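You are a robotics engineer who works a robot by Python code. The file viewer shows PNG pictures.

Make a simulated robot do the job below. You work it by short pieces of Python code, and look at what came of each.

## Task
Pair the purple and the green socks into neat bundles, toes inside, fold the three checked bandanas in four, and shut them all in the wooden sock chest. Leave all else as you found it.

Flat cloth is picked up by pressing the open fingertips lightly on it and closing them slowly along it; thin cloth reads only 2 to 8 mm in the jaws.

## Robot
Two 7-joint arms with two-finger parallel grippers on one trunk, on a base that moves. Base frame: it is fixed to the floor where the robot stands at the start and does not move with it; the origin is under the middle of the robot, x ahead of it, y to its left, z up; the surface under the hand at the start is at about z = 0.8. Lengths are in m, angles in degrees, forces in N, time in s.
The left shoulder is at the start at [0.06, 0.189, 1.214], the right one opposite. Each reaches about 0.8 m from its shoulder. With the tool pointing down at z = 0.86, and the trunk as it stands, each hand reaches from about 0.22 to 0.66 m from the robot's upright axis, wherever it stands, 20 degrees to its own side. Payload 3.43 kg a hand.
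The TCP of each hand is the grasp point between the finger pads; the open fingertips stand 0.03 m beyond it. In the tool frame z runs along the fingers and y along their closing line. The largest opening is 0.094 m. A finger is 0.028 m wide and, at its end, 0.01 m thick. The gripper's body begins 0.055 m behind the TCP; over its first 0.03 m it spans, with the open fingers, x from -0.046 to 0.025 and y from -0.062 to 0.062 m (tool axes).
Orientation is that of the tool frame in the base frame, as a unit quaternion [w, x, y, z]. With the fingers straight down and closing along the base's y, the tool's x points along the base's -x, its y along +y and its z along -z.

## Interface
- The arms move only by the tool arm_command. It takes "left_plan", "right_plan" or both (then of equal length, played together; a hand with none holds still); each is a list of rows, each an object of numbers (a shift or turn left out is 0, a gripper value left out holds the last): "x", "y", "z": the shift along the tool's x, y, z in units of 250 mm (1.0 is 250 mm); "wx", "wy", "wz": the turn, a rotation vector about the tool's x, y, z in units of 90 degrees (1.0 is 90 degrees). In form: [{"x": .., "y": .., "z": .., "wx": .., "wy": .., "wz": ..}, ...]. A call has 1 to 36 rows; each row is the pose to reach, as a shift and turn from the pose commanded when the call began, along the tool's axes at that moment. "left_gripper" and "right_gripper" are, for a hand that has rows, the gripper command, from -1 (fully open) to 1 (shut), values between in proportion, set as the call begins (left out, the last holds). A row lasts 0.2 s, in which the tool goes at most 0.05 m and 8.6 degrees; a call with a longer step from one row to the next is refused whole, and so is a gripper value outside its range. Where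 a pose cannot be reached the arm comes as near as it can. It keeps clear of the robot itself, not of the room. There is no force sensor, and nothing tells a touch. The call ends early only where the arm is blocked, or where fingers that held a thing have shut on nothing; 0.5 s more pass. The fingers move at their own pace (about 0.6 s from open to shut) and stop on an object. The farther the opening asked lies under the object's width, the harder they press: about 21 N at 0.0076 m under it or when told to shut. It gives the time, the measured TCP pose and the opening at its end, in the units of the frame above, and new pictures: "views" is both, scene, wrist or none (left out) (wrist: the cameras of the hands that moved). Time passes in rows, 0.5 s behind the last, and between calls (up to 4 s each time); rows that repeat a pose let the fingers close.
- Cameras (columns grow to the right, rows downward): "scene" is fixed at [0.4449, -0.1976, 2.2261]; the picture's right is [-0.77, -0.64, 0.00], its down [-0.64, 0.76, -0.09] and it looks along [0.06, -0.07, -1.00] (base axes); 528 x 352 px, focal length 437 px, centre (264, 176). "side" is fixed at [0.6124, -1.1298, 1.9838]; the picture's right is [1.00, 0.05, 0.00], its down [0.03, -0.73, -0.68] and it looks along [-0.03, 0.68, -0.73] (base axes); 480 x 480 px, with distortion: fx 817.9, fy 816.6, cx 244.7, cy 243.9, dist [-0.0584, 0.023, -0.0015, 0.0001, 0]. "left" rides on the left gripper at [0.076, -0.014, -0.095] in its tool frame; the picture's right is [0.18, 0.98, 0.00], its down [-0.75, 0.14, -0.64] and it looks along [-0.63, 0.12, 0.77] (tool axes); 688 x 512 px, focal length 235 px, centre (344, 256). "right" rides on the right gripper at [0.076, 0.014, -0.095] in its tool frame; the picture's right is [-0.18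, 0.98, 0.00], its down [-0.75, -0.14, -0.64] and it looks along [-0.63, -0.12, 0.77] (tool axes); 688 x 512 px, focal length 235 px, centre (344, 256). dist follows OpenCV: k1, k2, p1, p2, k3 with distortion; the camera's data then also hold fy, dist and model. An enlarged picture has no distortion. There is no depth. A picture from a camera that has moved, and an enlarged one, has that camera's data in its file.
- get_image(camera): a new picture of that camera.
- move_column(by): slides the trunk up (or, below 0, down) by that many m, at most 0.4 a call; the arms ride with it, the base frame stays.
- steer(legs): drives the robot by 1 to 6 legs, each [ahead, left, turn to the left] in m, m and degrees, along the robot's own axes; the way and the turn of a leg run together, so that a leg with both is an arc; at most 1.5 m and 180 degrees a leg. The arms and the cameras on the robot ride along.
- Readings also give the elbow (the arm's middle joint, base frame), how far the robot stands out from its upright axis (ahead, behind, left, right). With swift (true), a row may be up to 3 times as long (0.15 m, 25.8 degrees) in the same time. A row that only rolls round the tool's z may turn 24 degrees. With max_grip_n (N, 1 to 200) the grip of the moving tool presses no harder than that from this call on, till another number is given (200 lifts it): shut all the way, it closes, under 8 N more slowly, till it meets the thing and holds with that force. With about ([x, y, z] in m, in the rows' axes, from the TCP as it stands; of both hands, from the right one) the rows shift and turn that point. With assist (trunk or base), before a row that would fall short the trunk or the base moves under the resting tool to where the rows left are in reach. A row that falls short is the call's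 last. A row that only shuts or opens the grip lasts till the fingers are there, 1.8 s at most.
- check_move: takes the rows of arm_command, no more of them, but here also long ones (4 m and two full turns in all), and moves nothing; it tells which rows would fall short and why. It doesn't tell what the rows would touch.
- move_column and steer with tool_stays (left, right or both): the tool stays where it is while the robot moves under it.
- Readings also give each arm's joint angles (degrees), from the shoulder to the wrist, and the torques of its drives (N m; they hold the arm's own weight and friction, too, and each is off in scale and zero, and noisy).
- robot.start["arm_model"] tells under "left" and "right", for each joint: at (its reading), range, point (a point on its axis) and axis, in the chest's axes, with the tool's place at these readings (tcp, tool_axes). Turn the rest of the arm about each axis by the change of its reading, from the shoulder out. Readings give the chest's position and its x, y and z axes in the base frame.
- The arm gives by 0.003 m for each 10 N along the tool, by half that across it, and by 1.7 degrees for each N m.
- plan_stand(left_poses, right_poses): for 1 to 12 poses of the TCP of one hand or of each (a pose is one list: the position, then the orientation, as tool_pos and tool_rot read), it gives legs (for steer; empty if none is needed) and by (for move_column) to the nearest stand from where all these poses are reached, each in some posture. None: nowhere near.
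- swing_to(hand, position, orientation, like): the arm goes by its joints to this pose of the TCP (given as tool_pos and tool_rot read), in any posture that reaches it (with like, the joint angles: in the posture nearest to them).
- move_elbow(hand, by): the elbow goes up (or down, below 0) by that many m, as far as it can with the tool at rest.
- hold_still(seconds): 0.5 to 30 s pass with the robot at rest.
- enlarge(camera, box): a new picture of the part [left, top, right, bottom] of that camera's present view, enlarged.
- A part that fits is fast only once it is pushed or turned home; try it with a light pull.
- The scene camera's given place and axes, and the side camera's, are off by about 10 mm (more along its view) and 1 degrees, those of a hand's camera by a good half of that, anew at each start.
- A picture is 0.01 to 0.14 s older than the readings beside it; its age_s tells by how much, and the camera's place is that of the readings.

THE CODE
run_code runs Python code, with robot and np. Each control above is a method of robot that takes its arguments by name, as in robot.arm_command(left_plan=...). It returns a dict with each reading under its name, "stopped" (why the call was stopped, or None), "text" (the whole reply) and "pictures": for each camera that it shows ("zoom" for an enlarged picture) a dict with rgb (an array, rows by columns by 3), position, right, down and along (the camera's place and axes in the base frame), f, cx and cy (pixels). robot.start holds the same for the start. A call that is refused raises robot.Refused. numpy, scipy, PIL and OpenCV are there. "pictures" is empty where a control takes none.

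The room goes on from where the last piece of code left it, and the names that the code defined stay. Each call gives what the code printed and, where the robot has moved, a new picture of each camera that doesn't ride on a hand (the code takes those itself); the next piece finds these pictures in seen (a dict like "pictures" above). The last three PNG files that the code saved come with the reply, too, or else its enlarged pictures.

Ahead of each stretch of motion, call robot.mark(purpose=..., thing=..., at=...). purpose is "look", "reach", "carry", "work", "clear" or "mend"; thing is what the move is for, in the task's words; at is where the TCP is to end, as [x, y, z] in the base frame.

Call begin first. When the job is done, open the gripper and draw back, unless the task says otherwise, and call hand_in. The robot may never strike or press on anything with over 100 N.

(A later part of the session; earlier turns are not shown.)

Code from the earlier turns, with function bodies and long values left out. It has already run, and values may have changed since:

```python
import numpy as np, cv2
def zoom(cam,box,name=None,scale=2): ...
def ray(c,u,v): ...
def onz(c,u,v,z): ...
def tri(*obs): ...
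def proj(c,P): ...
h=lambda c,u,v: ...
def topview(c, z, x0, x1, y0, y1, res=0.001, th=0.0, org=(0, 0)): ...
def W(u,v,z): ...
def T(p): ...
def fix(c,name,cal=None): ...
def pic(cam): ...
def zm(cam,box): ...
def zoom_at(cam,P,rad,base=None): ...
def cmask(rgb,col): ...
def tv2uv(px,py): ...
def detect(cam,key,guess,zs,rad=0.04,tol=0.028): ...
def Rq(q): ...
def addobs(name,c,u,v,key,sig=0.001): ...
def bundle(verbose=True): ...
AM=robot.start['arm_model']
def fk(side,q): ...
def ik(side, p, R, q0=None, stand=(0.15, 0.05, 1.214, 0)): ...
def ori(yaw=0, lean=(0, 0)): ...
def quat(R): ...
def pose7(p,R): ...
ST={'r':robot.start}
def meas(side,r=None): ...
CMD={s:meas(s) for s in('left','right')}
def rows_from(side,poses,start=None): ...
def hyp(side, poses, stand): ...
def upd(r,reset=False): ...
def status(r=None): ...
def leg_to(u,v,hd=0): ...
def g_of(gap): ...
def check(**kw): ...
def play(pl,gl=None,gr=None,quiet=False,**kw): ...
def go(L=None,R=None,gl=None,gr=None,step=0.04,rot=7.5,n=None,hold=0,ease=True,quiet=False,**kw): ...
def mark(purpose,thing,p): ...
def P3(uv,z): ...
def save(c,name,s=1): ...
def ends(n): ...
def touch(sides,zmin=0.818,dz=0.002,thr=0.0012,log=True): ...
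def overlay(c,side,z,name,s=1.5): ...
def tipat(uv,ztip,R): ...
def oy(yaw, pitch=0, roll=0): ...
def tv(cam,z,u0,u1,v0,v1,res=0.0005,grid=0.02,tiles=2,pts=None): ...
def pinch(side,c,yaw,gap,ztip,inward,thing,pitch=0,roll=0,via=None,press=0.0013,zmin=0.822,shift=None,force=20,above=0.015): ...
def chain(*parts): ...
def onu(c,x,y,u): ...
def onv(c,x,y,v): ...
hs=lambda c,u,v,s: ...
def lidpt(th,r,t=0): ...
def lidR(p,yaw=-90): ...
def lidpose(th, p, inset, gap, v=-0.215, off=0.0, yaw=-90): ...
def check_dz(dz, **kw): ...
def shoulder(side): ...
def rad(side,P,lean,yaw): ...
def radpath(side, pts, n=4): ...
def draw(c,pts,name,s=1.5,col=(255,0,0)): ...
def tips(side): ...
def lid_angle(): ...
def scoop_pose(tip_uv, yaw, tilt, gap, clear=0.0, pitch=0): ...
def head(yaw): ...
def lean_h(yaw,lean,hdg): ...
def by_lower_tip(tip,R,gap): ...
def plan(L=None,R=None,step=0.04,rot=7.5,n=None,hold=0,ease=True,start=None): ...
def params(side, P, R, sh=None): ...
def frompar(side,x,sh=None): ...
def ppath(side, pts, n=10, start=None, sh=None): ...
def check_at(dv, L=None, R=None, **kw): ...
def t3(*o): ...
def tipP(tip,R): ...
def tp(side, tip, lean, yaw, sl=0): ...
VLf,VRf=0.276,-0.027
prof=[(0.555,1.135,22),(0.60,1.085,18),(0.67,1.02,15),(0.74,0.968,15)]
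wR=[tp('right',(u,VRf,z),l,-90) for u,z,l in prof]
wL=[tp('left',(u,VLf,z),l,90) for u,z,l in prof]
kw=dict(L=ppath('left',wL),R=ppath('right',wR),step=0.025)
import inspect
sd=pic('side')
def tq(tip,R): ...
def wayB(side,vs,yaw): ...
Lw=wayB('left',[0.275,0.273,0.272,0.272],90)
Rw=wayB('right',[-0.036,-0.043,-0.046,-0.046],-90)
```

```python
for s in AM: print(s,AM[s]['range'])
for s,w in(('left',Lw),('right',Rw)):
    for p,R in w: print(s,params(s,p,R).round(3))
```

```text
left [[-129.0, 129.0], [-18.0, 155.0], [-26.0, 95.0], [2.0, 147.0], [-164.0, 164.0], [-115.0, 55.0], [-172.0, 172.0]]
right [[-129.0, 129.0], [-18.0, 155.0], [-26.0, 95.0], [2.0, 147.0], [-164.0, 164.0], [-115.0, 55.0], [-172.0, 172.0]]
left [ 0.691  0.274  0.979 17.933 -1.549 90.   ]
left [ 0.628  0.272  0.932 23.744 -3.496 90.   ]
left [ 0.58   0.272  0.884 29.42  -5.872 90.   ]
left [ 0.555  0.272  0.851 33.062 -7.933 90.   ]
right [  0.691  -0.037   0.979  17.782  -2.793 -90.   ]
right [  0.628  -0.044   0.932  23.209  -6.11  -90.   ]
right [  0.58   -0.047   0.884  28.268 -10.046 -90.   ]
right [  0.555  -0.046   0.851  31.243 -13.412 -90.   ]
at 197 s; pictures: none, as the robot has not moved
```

```python
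qL=np.array(ST['r']['left_joint angles']) if 'left_joint angles' in ST['r'] else None
print([k for k in ST['r'].keys()])
qq={s:np.array(ST['r'][s+'_joint angles']) for s in('left','right')}
for cz in (1.219,1.15,1.10):
  for lean in (15,20,25,30,35):
    o=[]
    for s,v,yaw in(('left',0.272,90),('right',-0.047,-90)):
        d=np.array([0.56,v])-shoulder(s)[:2];d/=np.linalg.norm(d);dd=0.5*d+[0.5,0];dd/=np.linalg.norm(dd)
        p,R=tq((0.56,v,0.808),ori(yaw,tuple(lean*dd)))
        q,e=ik(s,p,R,qq[s],stand=(0.182,0.004,cz,0));o.append((q.round(0).tolist(),round(e,4)))
    print(cz,lean,o)
```

```text
['stopped', 'text', 'time', 'left_tool_pos', 'left_tool_rot', 'left_finger_gap', 'left_joint angles', 'left_joint torques', 'left_elbow', 'right_tool_pos', 'right_tool_rot', 'right_finger_gap', 'right_joint angles', 'right_joint torques', 'right_elbow', "left joints allow a turn about the tool's z of", "right joints allow a turn about the tool's z of", 'trunk travel left (down, up)', 'robot x, y, heading', 'stands out', 'chest position', 'chest axes', 'pictures']
1.219 15 [([15.0, 51.0, 30.0, 109.0, -5.0, -26.0, 79.0], np.float64(0.0)), ([-26.0, 49.0, 34.0, 103.0, 10.0, -21.0, 106.0], np.float64(0.0))]
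1.219 20 [([16.0, 51.0, 33.0, 110.0, -6.0, -35.0, 79.0], np.float64(0.0)), ([-27.0, 49.0, 36.0, 104.0, 10.0, -30.0, 107.0], np.float64(0.0))]
1.219 25 [([17.0, 50.0, 40.0, 108.0, -6.0, -42.0, 79.0], np.float64(0.0)), ([-28.0, 46.0, 44.0, 101.0, 12.0, -37.0, 107.0], np.float64(0.0))]
1.219 30 [([18.0, 48.0, 47.0, 105.0, -7.0, -50.0, 78.0], np.float64(0.0)), ([-29.0, 47.0, 48.0, 100.0, 12.0, -45.0, 108.0], np.float64(0.0))]
1.219 35 [([19.0, 49.0, 51.0, 104.0, -8.0, -58.0, 78.0], np.float64(0.0)), ([-31.0, 50.0, 48.0, 102.0, 13.0, -53.0, 109.0], np.float64(0.0))]
1.15 15 [([15.0, 34.0, 35.0, 114.0, -7.0, -18.0, 82.0], np.float64(0.0)), ([-26.0, 34.0, 37.0, 109.0, 15.0, -14.0, 101.0], np.float64(0.0))]
1.15 20 [([16.0, 35.0, 36.0, 117.0, -7.0, -28.0, 81.0], np.float64(0.0)), ([-27.0, 33.0, 39.0, 111.0, 13.0, -23.0, 103.0], np.float64(0.0))]
1.15 25 [([17.0, 34.0, 40.0, 118.0, -7.0, -36.0, 80.0], np.float64(0.0)), ([-28.0, 32.0, 43.0, 111.0, 13.0, -31.0, 105.0], np.float64(0.0))]
1.15 30 [([18.0, 30.0, 49.0, 114.0, -8.0, -43.0, 80.0], np.float64(0.0)), ([-29.0, 26.0, 54.0, 106.0, 15.0, -37.0, 105.0], np.float64(0.0))]
1.15 35 [([19.0, 31.0, 53.0, 113.0, -9.0, -52.0, 79.0], np.float64(0.0)), ([-31.0, 30.0, 54.0, 109.0, 15.0, -46.0, 107.0], np.float64(0.0))]
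1.1 15 [([15.0, 23.0, 35.0, 118.0, -12.0, -11.0, 86.0], np.float64(0.0)), ([-26.0, 30.0, 25.0, 120.0, 21.0, -10.0, 94.0], np.float64(0.0))]
1.1 20 [([16.0, 23.0, 36.0, 121.0, -9.0, -20.0, 83.0], np.float64(0.0)), ([-27.0, 26.0, 33.0, 119.0, 17.0, -17.0, 99.0], np.float64(0.0))]
1.1 25 [([17.0, 19.0, 44.0, 120.0, -9.0, -27.0, 82.0], np.float64(0.0)), ([-28.0, 20.0, 43.0, 116.0, 17.0, -24.0, 101.0], np.float64(0.0))]
1.1 30 [([18.0, 18.0, 48.0, 120.0, -9.0, -36.0, 81.0], np.float64(0.0)), ([-29.0, 18.0, 48.0, 116.0, 17.0, -32.0, 103.0], np.float64(0.0))]
1.1 35 [([19.0, 15.0, 56.0, 117.0, -10.0, -43.0, 81.0], np.float64(0.0)), ([-31.0, 19.0, 51.0, 116.0, 17.0, -41.0, 105.0], np.float64(0.0))]
at 197 s; pictures: none, as the robot has not moved
```

```python
Lw=ppath('left',[tp('left',(0.70,0.275,0.950),18,90),tp('left',(0.64,0.273,0.905),24,90),tp('left',(0.595,0.272,0.858),30,90,-2),tp('left',(0.572,0.272,0.826),33,90,-7)])
Rw=ppath('right',[tp('right',(0.70,-0.036,0.950),18,-90),tp('right',(0.64,-0.043,0.905),24,-90),tp('right',(0.595,-0.046,0.858),30,-90,-4),tp('right',(0.572,-0.046,0.826),32,-90,-12)])
t=check(L=Lw,R=Rw,step=0.022)
if 'short' not in t:
    mark('work','blue bandana',Rw[-1][0])
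    go(L=Lw,R=Rw,step=0.022)
    save(pic('left')['rgb'],'l.png',1.5); save(pic('right')['rgb'],'r.png',1.5)
    save(zm('side',[120,140,420,440]),'z.png',1.5)
```

```text
13 rows: every row is in reach
left pos [0.555  0.2734 0.8504] err mm [-0.3  1.8 -0.5] deg [0.2 0.2 0.2] gap 0.0018 q [20.5, 47.4, 44.3, 108.9, -12.5, -53.6, 80.2]
right pos [ 0.5554 -0.0464  0.8512] err mm [0.2 0.3 0.4] deg [-0.2  0.   0.1] gap 0.0022 q [-33.5, 46.6, 44.2, 104.2, 22.8, -47.7, 102.8]
t 200.7 stand [0.1818 0.004 ] 0.0 chest z 1.2193 stopped None
at 201 s; pictures: scene, side, l.png, r.png, z.png
```

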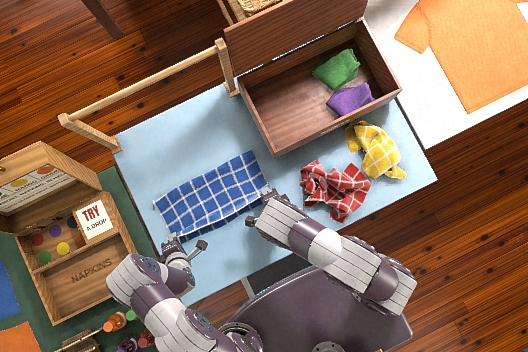

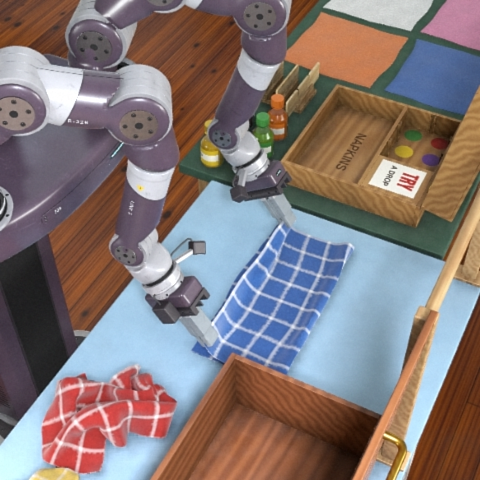

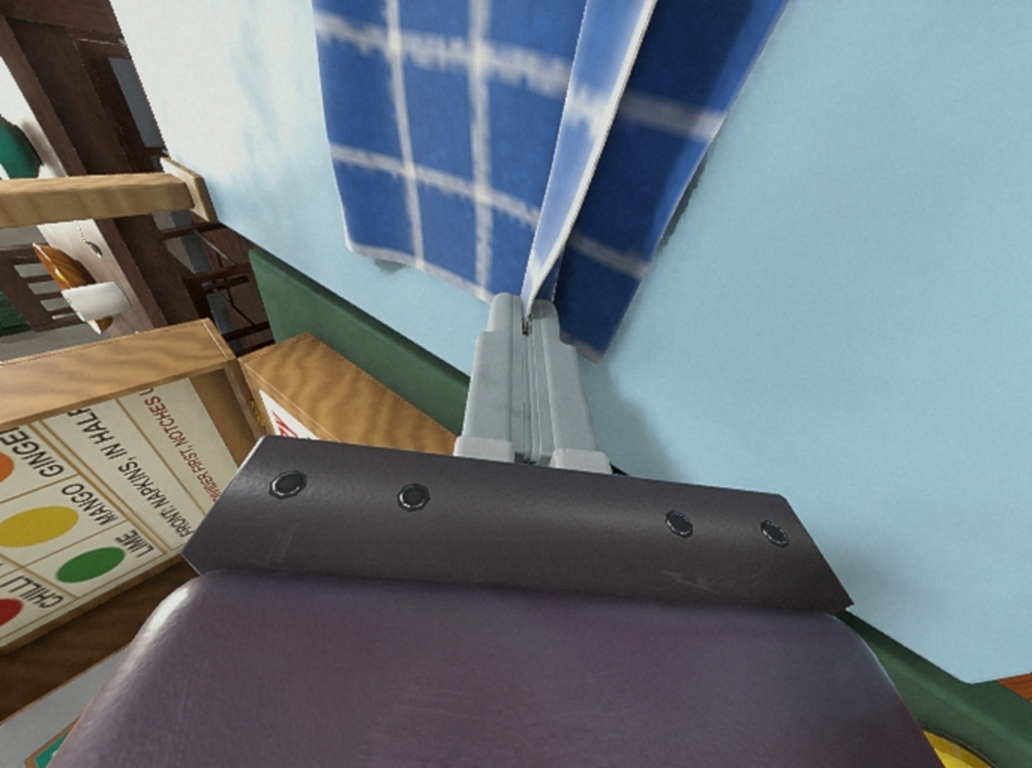

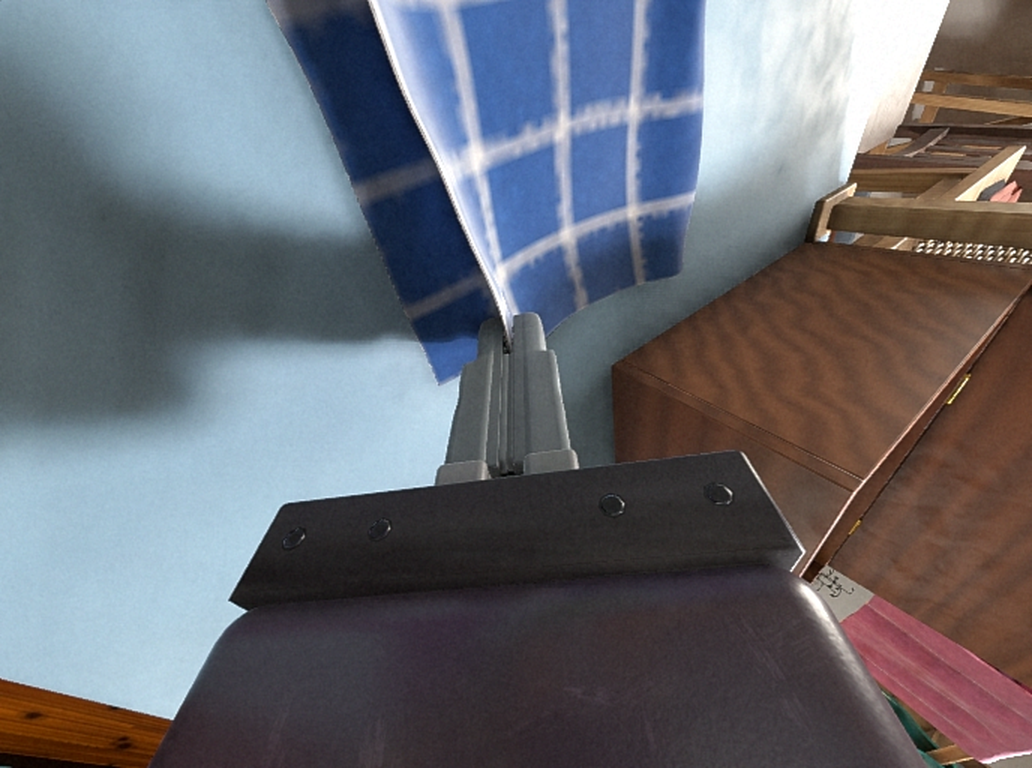

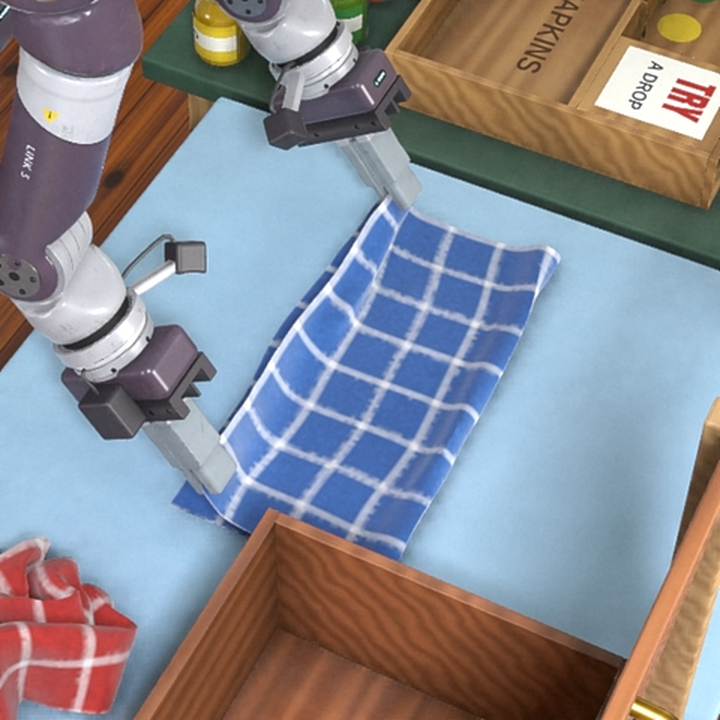

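```python
cl=pic('left');cr=pic('right')
print('L corner',T(onz(*hs(cl,600,364,1.5),0.799)).round(4),' edge',T(onz(*hs(cl,565,335,1.5),0.799)).round(4),' hem',T(onz(*hs(cl,722,130,1.5),0.799)).round(4))
print('R corner',T(onz(*hs(cr,438,385,1.5),0.799)).round(4),' edge',T(onz(*hs(cr,460,377,1.5),0.799)).round(4),' hem',T(onz(*hs(cr,355,190,1.5),0.799)).round(4))
print('R top side edge',[T(onz(*hs(cr,x,y,1.5),0.803)).round(4) for x,y in((590,308),(645,281),(681,273))])
print('L top side edge',[T(onz(*hs(cl,x,y,1.5),0.803)).round(4) for x,y in((480,298),(418,268))])
save(zm('left',[290,150,430,255]),'l.png',1.3);save(zm('right',[270,170,410,275]),'r.png',1.3)
save(tv('scene',0.80,0.48,0.78,-0.12,0.34,res=0.0005),'t.png')
```

```text
L corner [0.5395 0.292  0.799 ]  edge [0.5598 0.2867 0.799 ]  hem [0.5346 0.202  0.799 ]
R corner [ 0.5381 -0.0652  0.799 ]  edge [ 0.5497 -0.0672  0.799 ]  hem [0.5385 0.0204 0.799 ]
R top side edge [array([ 0.6334, -0.0651,  0.803 ]), array([ 0.6785, -0.0669,  0.803 ]), array([ 0.7132, -0.0751,  0.803 ])]
L top side edge [array([0.6069, 0.2877, 0.803 ]), array([0.6496, 0.2891, 0.803 ])]
at 201 s; pictures: l.png, r.png, t.png
```

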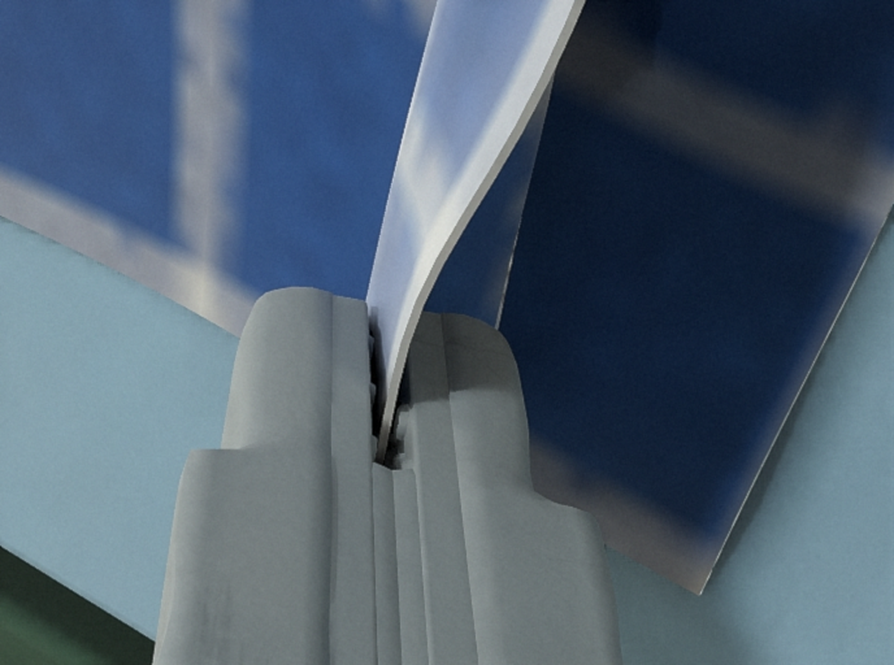

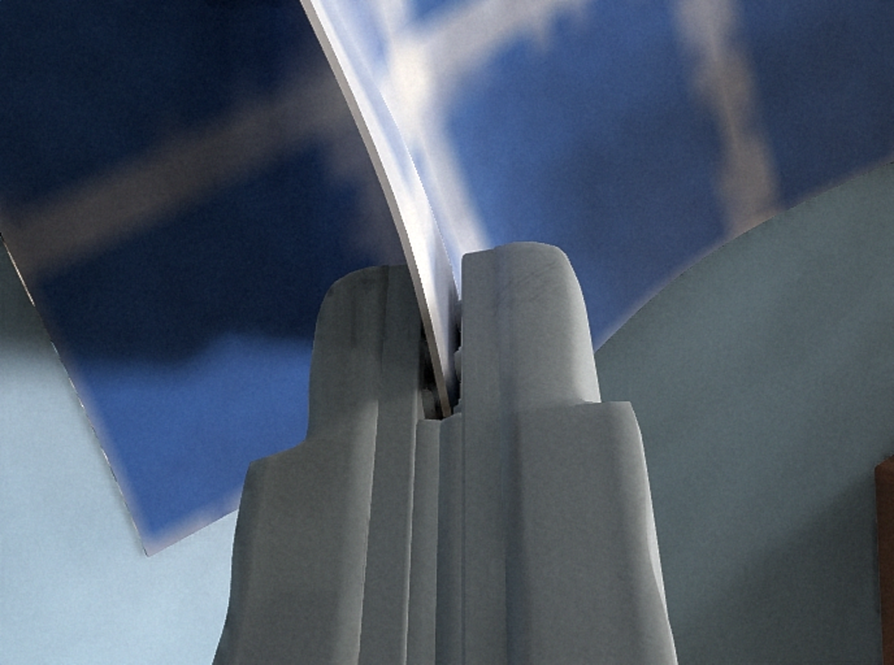

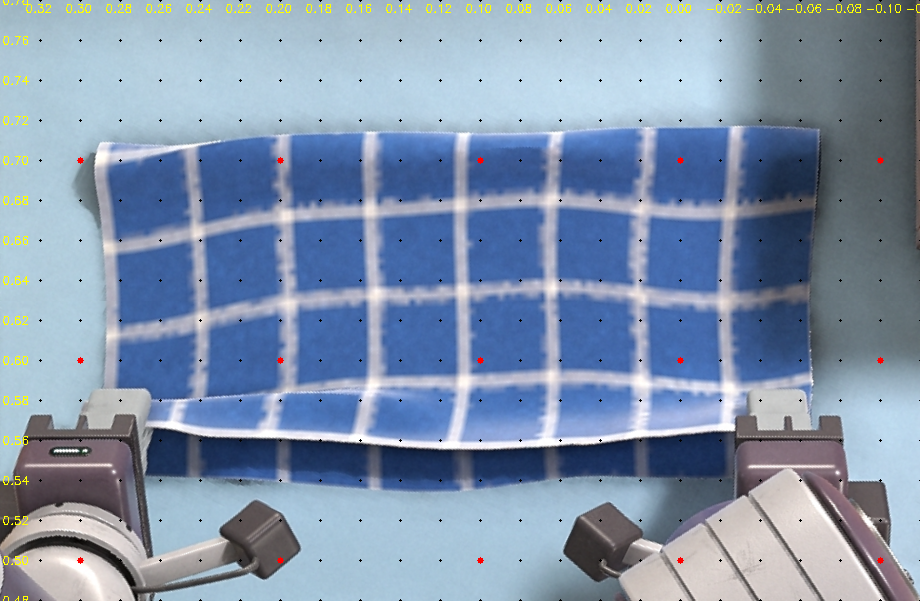

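```python
RL=CMD['left'][1];RR=CMD['right'][1]
pl_=tq((0.563,0.2725,0.8095),RL);pr_=tq((0.557,-0.047,0.8095),RR)
mark('work','blue bandana',pr_[0])
go(L=[pl_],R=[pr_],n=3,quiet=True)
mark('clear','blue bandana',pr_[0]+[-0.035,0,0.04])
go(L=[(pl_[0]+[-0.002,0,0.003],RL),(pl_[0]+[-0.022,0,0.018],RL),(pl_[0]+[-0.035,0,0.04],RL)],R=[(pr_[0]+[-0.002,0,0.003],RR),(pr_[0]+[-0.022,0,0.018],RR),(pr_[0]+[-0.035,0,0.04],RR)],gl=0.016,gr=0.016,n=7)
save(pic('left')['rgb'],'l.png',1.2); save(pic('right')['rgb'],'r.png',1.2)
save(tv('scene',0.80,0.48,0.78,-0.12,0.34,res=0.0005),'t.png')
```

```text
left pos [0.511  0.2738 0.8747] err mm [-0.3  1.7  0.3] deg [-0.1 -0.2  0.2] gap 0.0159 q [26.1, 42.7, 48.8, 116.3, -15.3, -60.2, 75.9]
right pos [ 0.5054 -0.0481  0.874 ] err mm [ 0.3 -0.4 -0.3] deg [-0.2  0.   0.1] gap 0.0163 q [-41.1, 42.5, 46.9, 112.8, 25.8, -53.2, 109.4]
t 204.7 stand [0.1818 0.004 ] 0.0 chest z 1.2233 stopped None
at 205 s; pictures: scene, side, l.png, r.png, t.png
```

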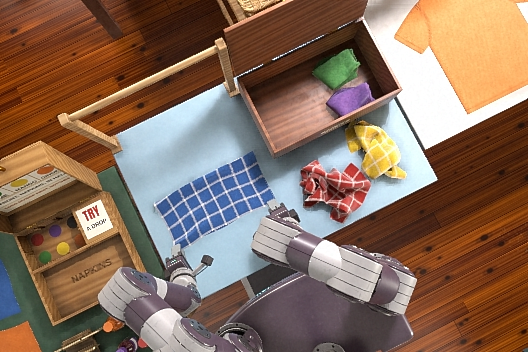

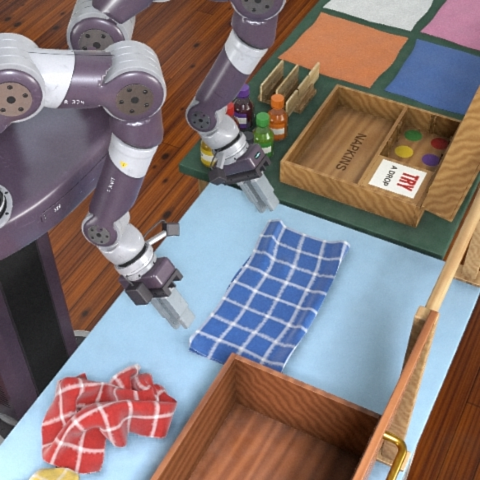

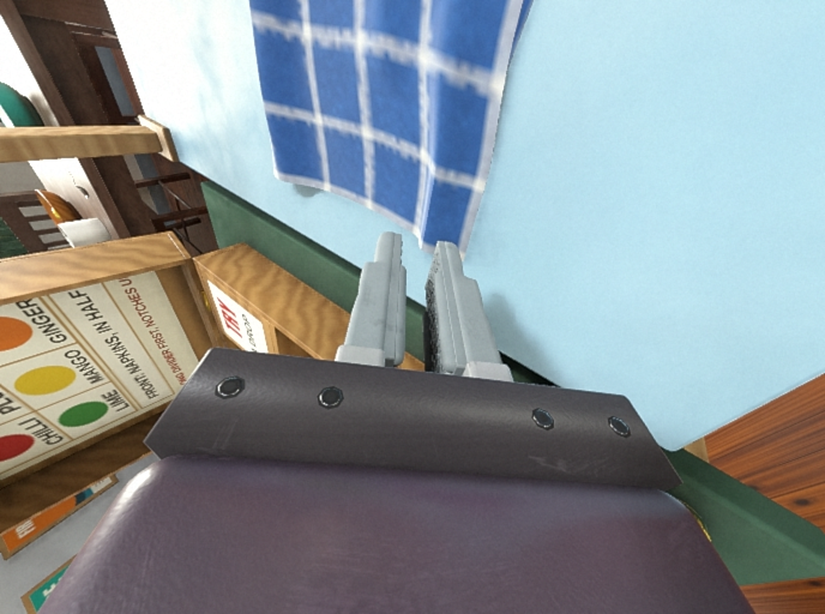

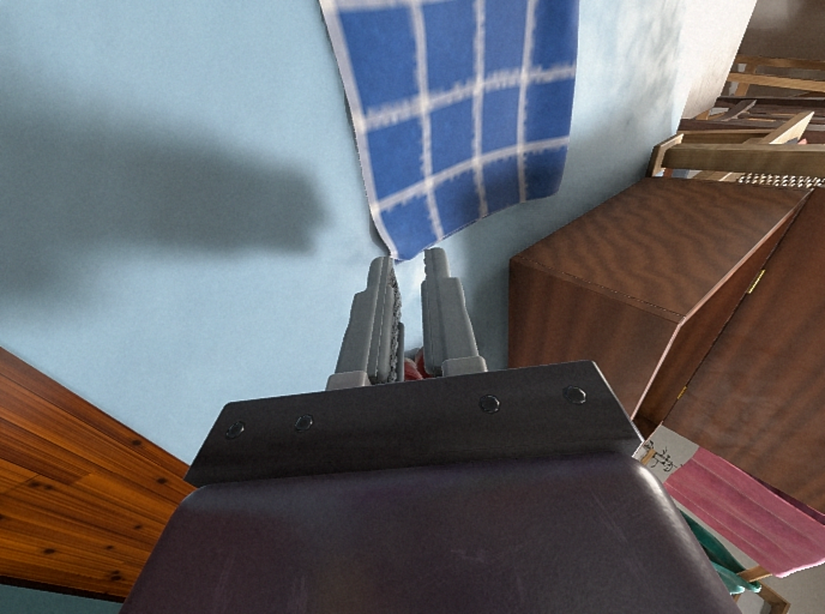

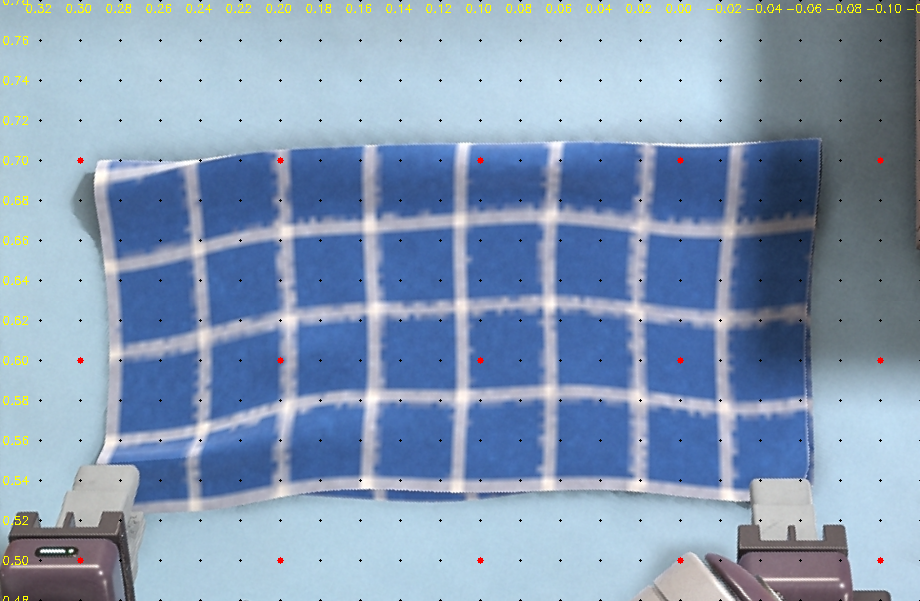

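```python
save(zm('side',[170,200,370,400]),'z.png',2)
save(zm('right',[290,100,490,250]),'r.png',1.5)
save(tv('scene',0.80,0.50,0.74,-0.12,0.06,res=0.00025),'t.png')
```

```text
at 205 s; pictures: z.png, r.png, t.png
```

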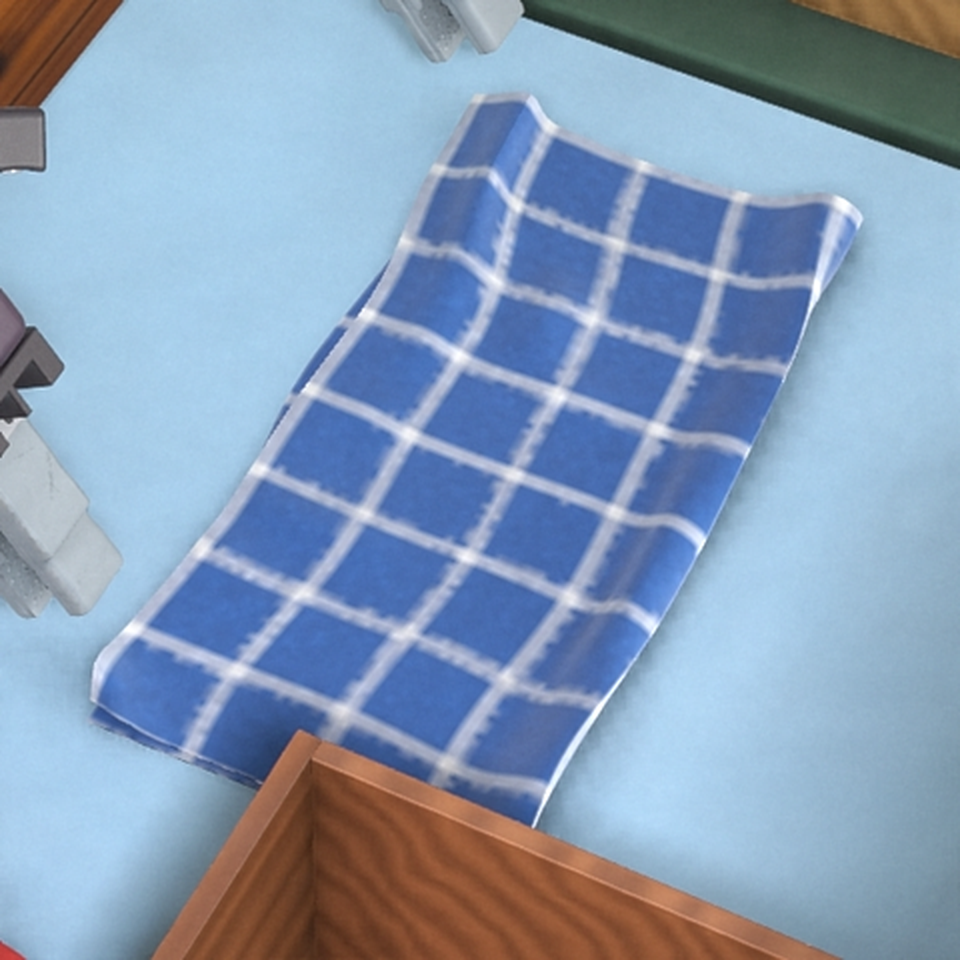

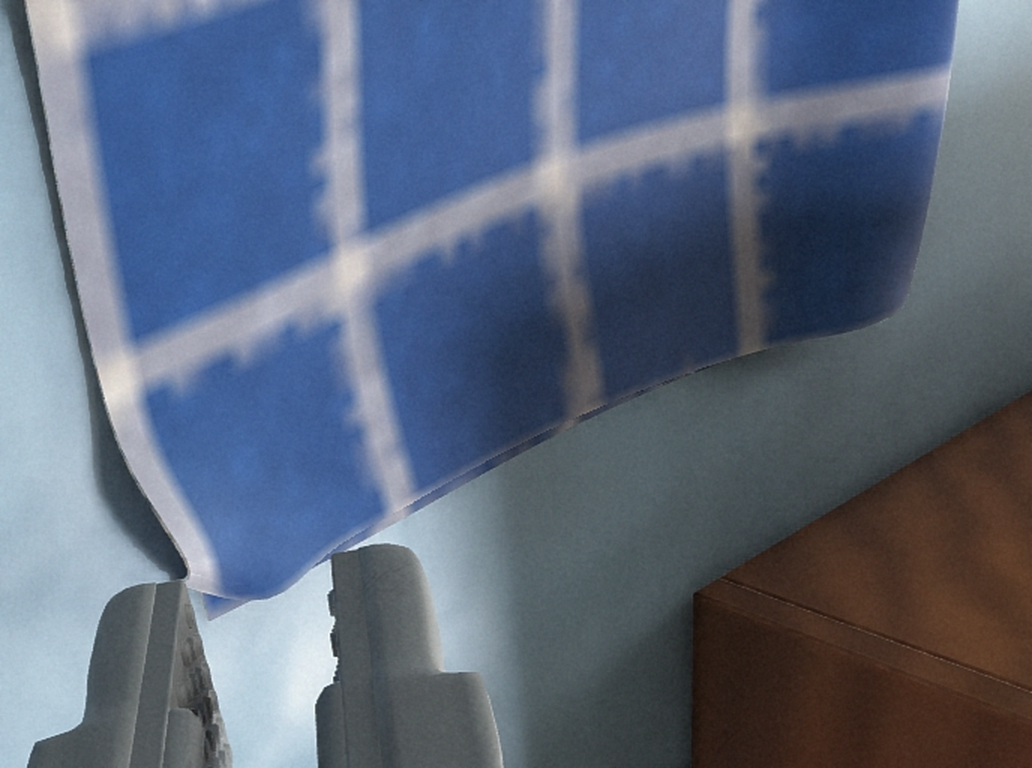

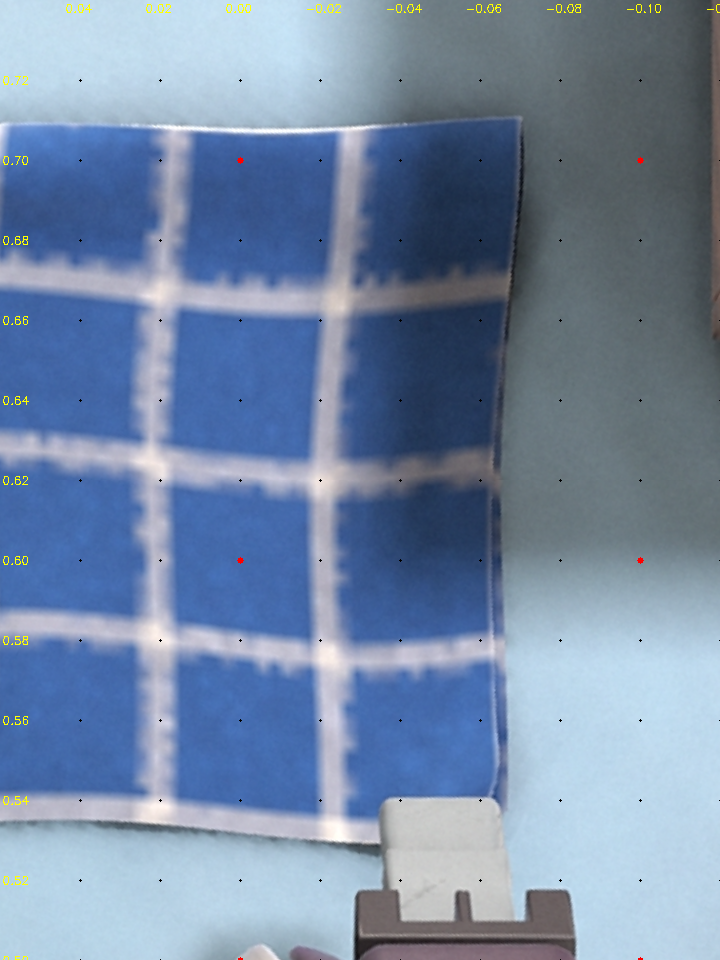

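```python
Lw=ppath('left',[tp('left',(0.56,0.19,0.865),22,62),tp('left',(0.605,0.04,0.86),6,18),tp('left',(0.622,-0.036,0.822),0,0)])
Rw=ppath('right',[tp('right',(0.51,-0.12,0.90),28,-70),tp('right',(0.50,-0.21,0.935),22,-40),tp('right',(0.50,-0.24,0.945),20,-25)])
t=check(L=Lw,R=Rw)
if 'short' not in t:
    mark('reach','blue bandana',Lw[-1][0])
    go(L=Lw,R=Rw,gl=0.042,gr=0.06)
    cl=pic('left');save(cl,'l.png',1.5);save(pic('right'),'r.png',1.5)
    save(tv('left',0.801,0.52,0.72,-0.10,0.06,res=0.00025),'t.png')
```

```text
15 rows: every row is in reach
left pos [ 0.6226 -0.0348  0.851 ] err mm [ 0.6  1.2 -1. ] deg [0.3 0.1 0. ] gap 0.0419 q [-31.1, 62.5, 15.7, 78.1, -0.6, 23.8, 31.8]
right pos [ 0.49   -0.2377  0.9727] err mm [-0.  -0.  -0.5] deg [ 0.3  0.  -0.2] gap 0.0601 q [12.2, 16.5, 36.5, 136.2, 0.2, -29.3, 12.7]
t 208.9 stand [0.1818 0.004 ] 0.0 chest z 1.2188 stopped None
at 209 s; pictures: scene, side, l.png, r.png, t.png
```

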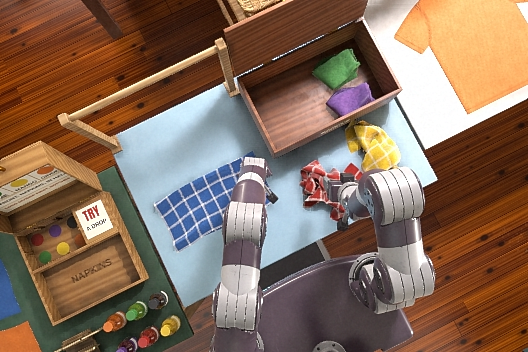

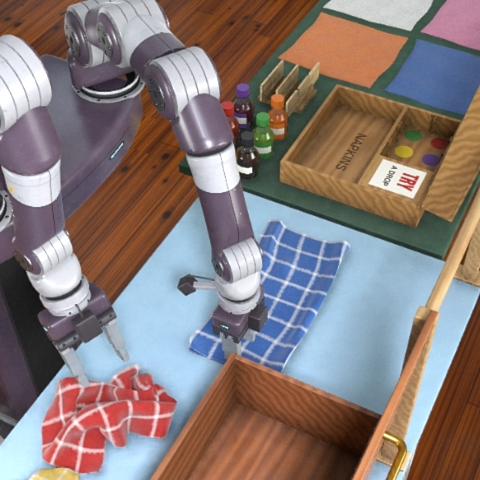

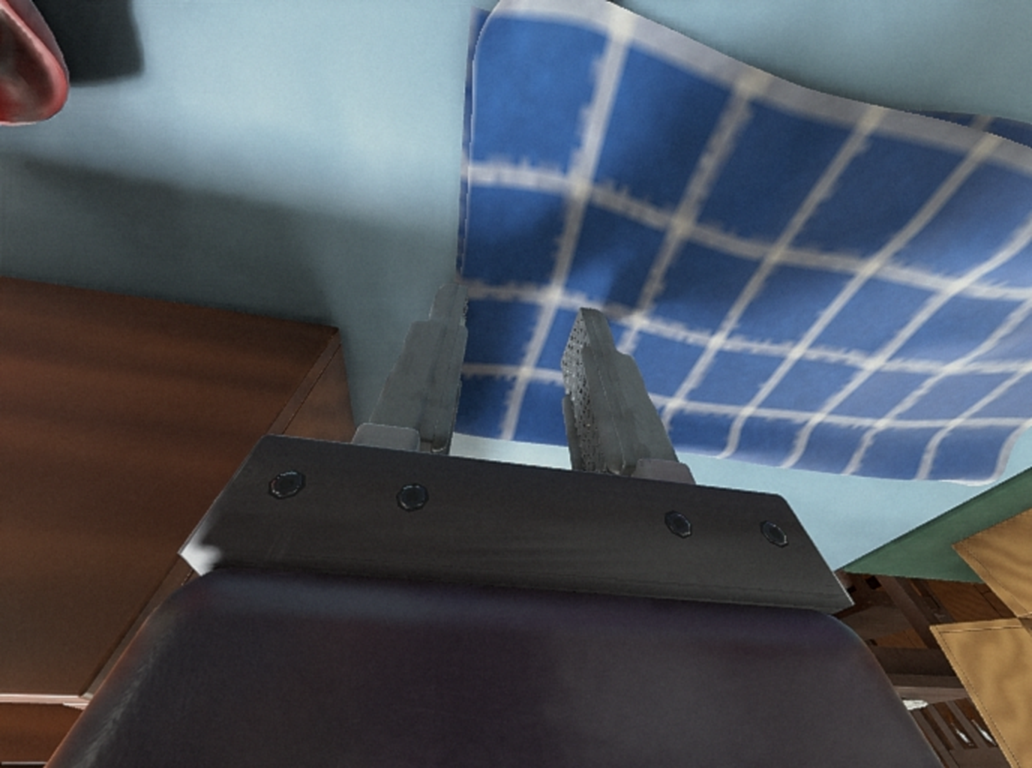

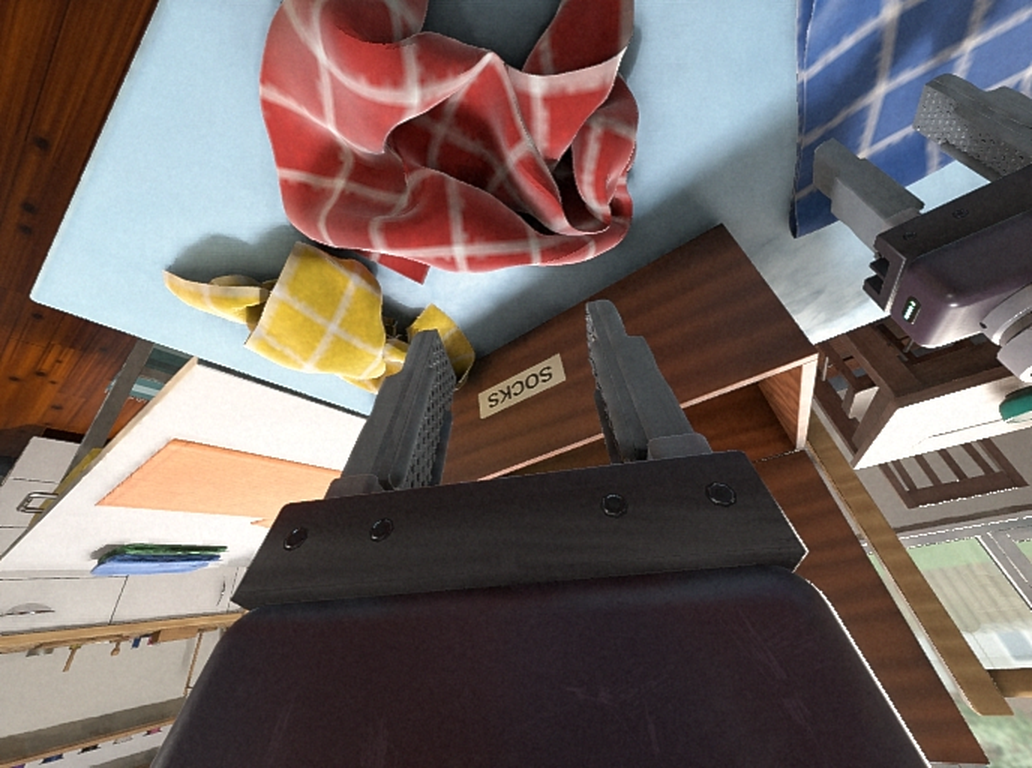

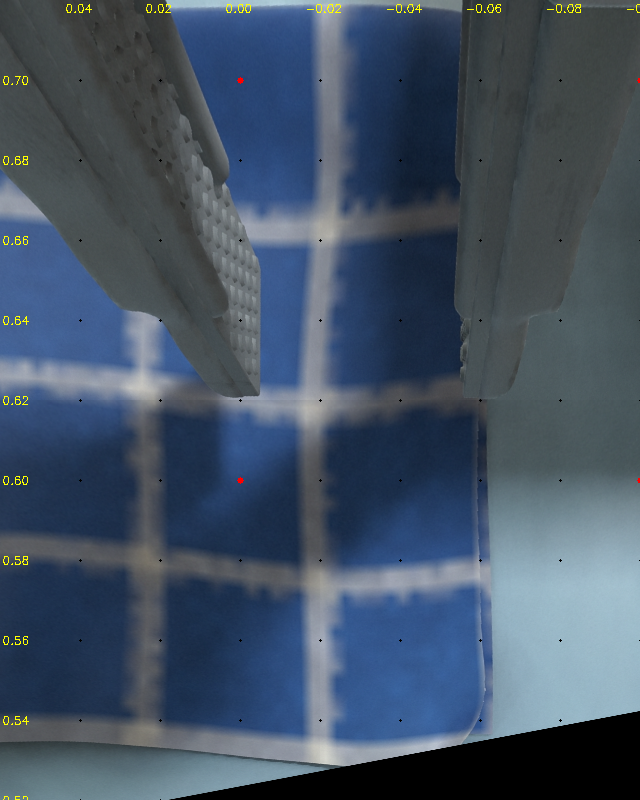

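```python
VIEWS={'r1':pic('right'),'r1z':zm('right',[150,0,450,220]),'r1y':zm('right',[90,140,330,290])}
pinch('left',(0.622,-0.0312),0,0.042,0.800,(0,1),'blue bandana',above=0.008,press=0.0016,force=20)
save(zm('left',[250,120,450,270]),'l.png',1.4);save(zm('right',[480,30,688,190]),'r.png',1.4)
```

```text
first touch err -0.6
left cmd 0.8282 meas 0.8291 err [-0.1  1.3  0.9] [-13.05, -7.41, -2.31]
left cmd 0.8264 meas 0.829 err [-0.   1.2  2.6] [-12.44, -6.87, -2.15]
left pos [ 0.6229 -0.0125  0.8289] err mm [0.9 0.7 1.5] deg [-0.4 -0.1  0. ] gap 0.0025 q [-28.3, 64.2, 17.5, 78.2, 0.9, 19.7, 27.6]
right pos [ 0.4899 -0.2379  0.9726] err mm [-0.1 -0.2 -0.6] deg [ 0.3  0.  -0.2] gap 0.0601 q [12.2, 16.6, 36.5, 136.2, 0.1, -29.3, 12.7]
t 211.7 stand [0.1818 0.004 ] 0.0 chest z 1.2187 stopped None
at 212 s; pictures: scene, side, l.png, r.png
```

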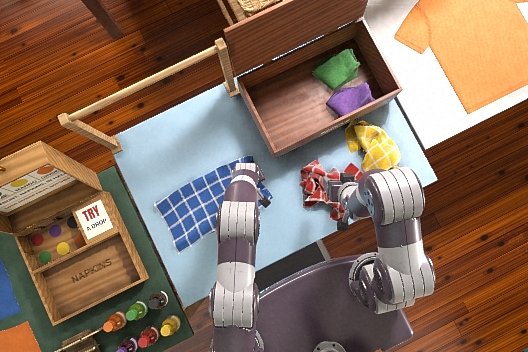

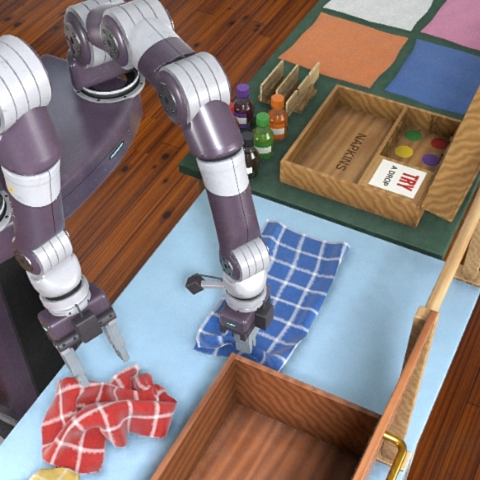

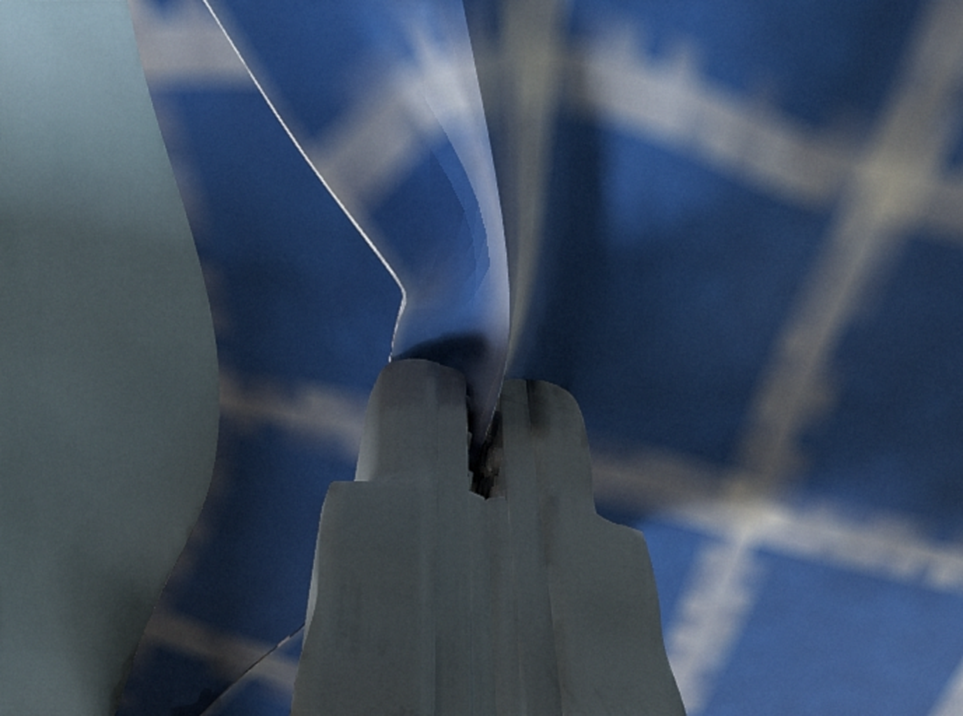

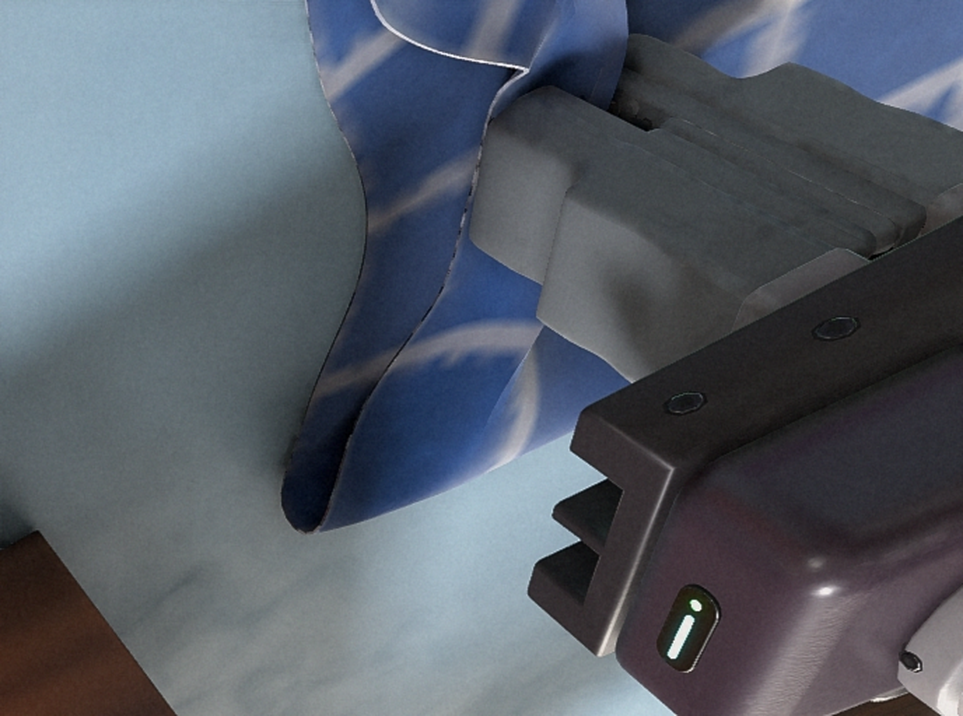

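```python
save(tv('left',0.799,0.52,0.72,-0.10,0.06,res=0.00025),'t.png')
p,R=CMD['left'];mark('work','blue bandana',p+[0,0.004,0.02])
go(L=[(p+[0,0.004,0.02],R)],n=2)
save(zm('left',[200,60,480,270]),'l.png',1.4);save(zm('right',[480,10,688,170]),'r.png',1.4)
```

```text
left pos [ 0.6226 -0.0077  0.8471] err mm [ 0.6  1.5 -0.3] deg [ 0.2 -0.2  0. ] gap 0.0021 q [-28.0, 60.8, 17.7, 80.8, -0.8, 20.5, 29.0]
right pos [ 0.4904 -0.2374  0.9728] err mm [ 0.4  0.3 -0.4] deg [ 0.3  0.  -0.2] gap 0.0601 q [12.1, 16.5, 36.5, 136.2, 0.2, -29.2, 12.8]
t 212.7 stand [0.1818 0.004 ] 0.0 chest z 1.2187 stopped None
at 213 s; pictures: scene, side, t.png, l.png, r.png
```

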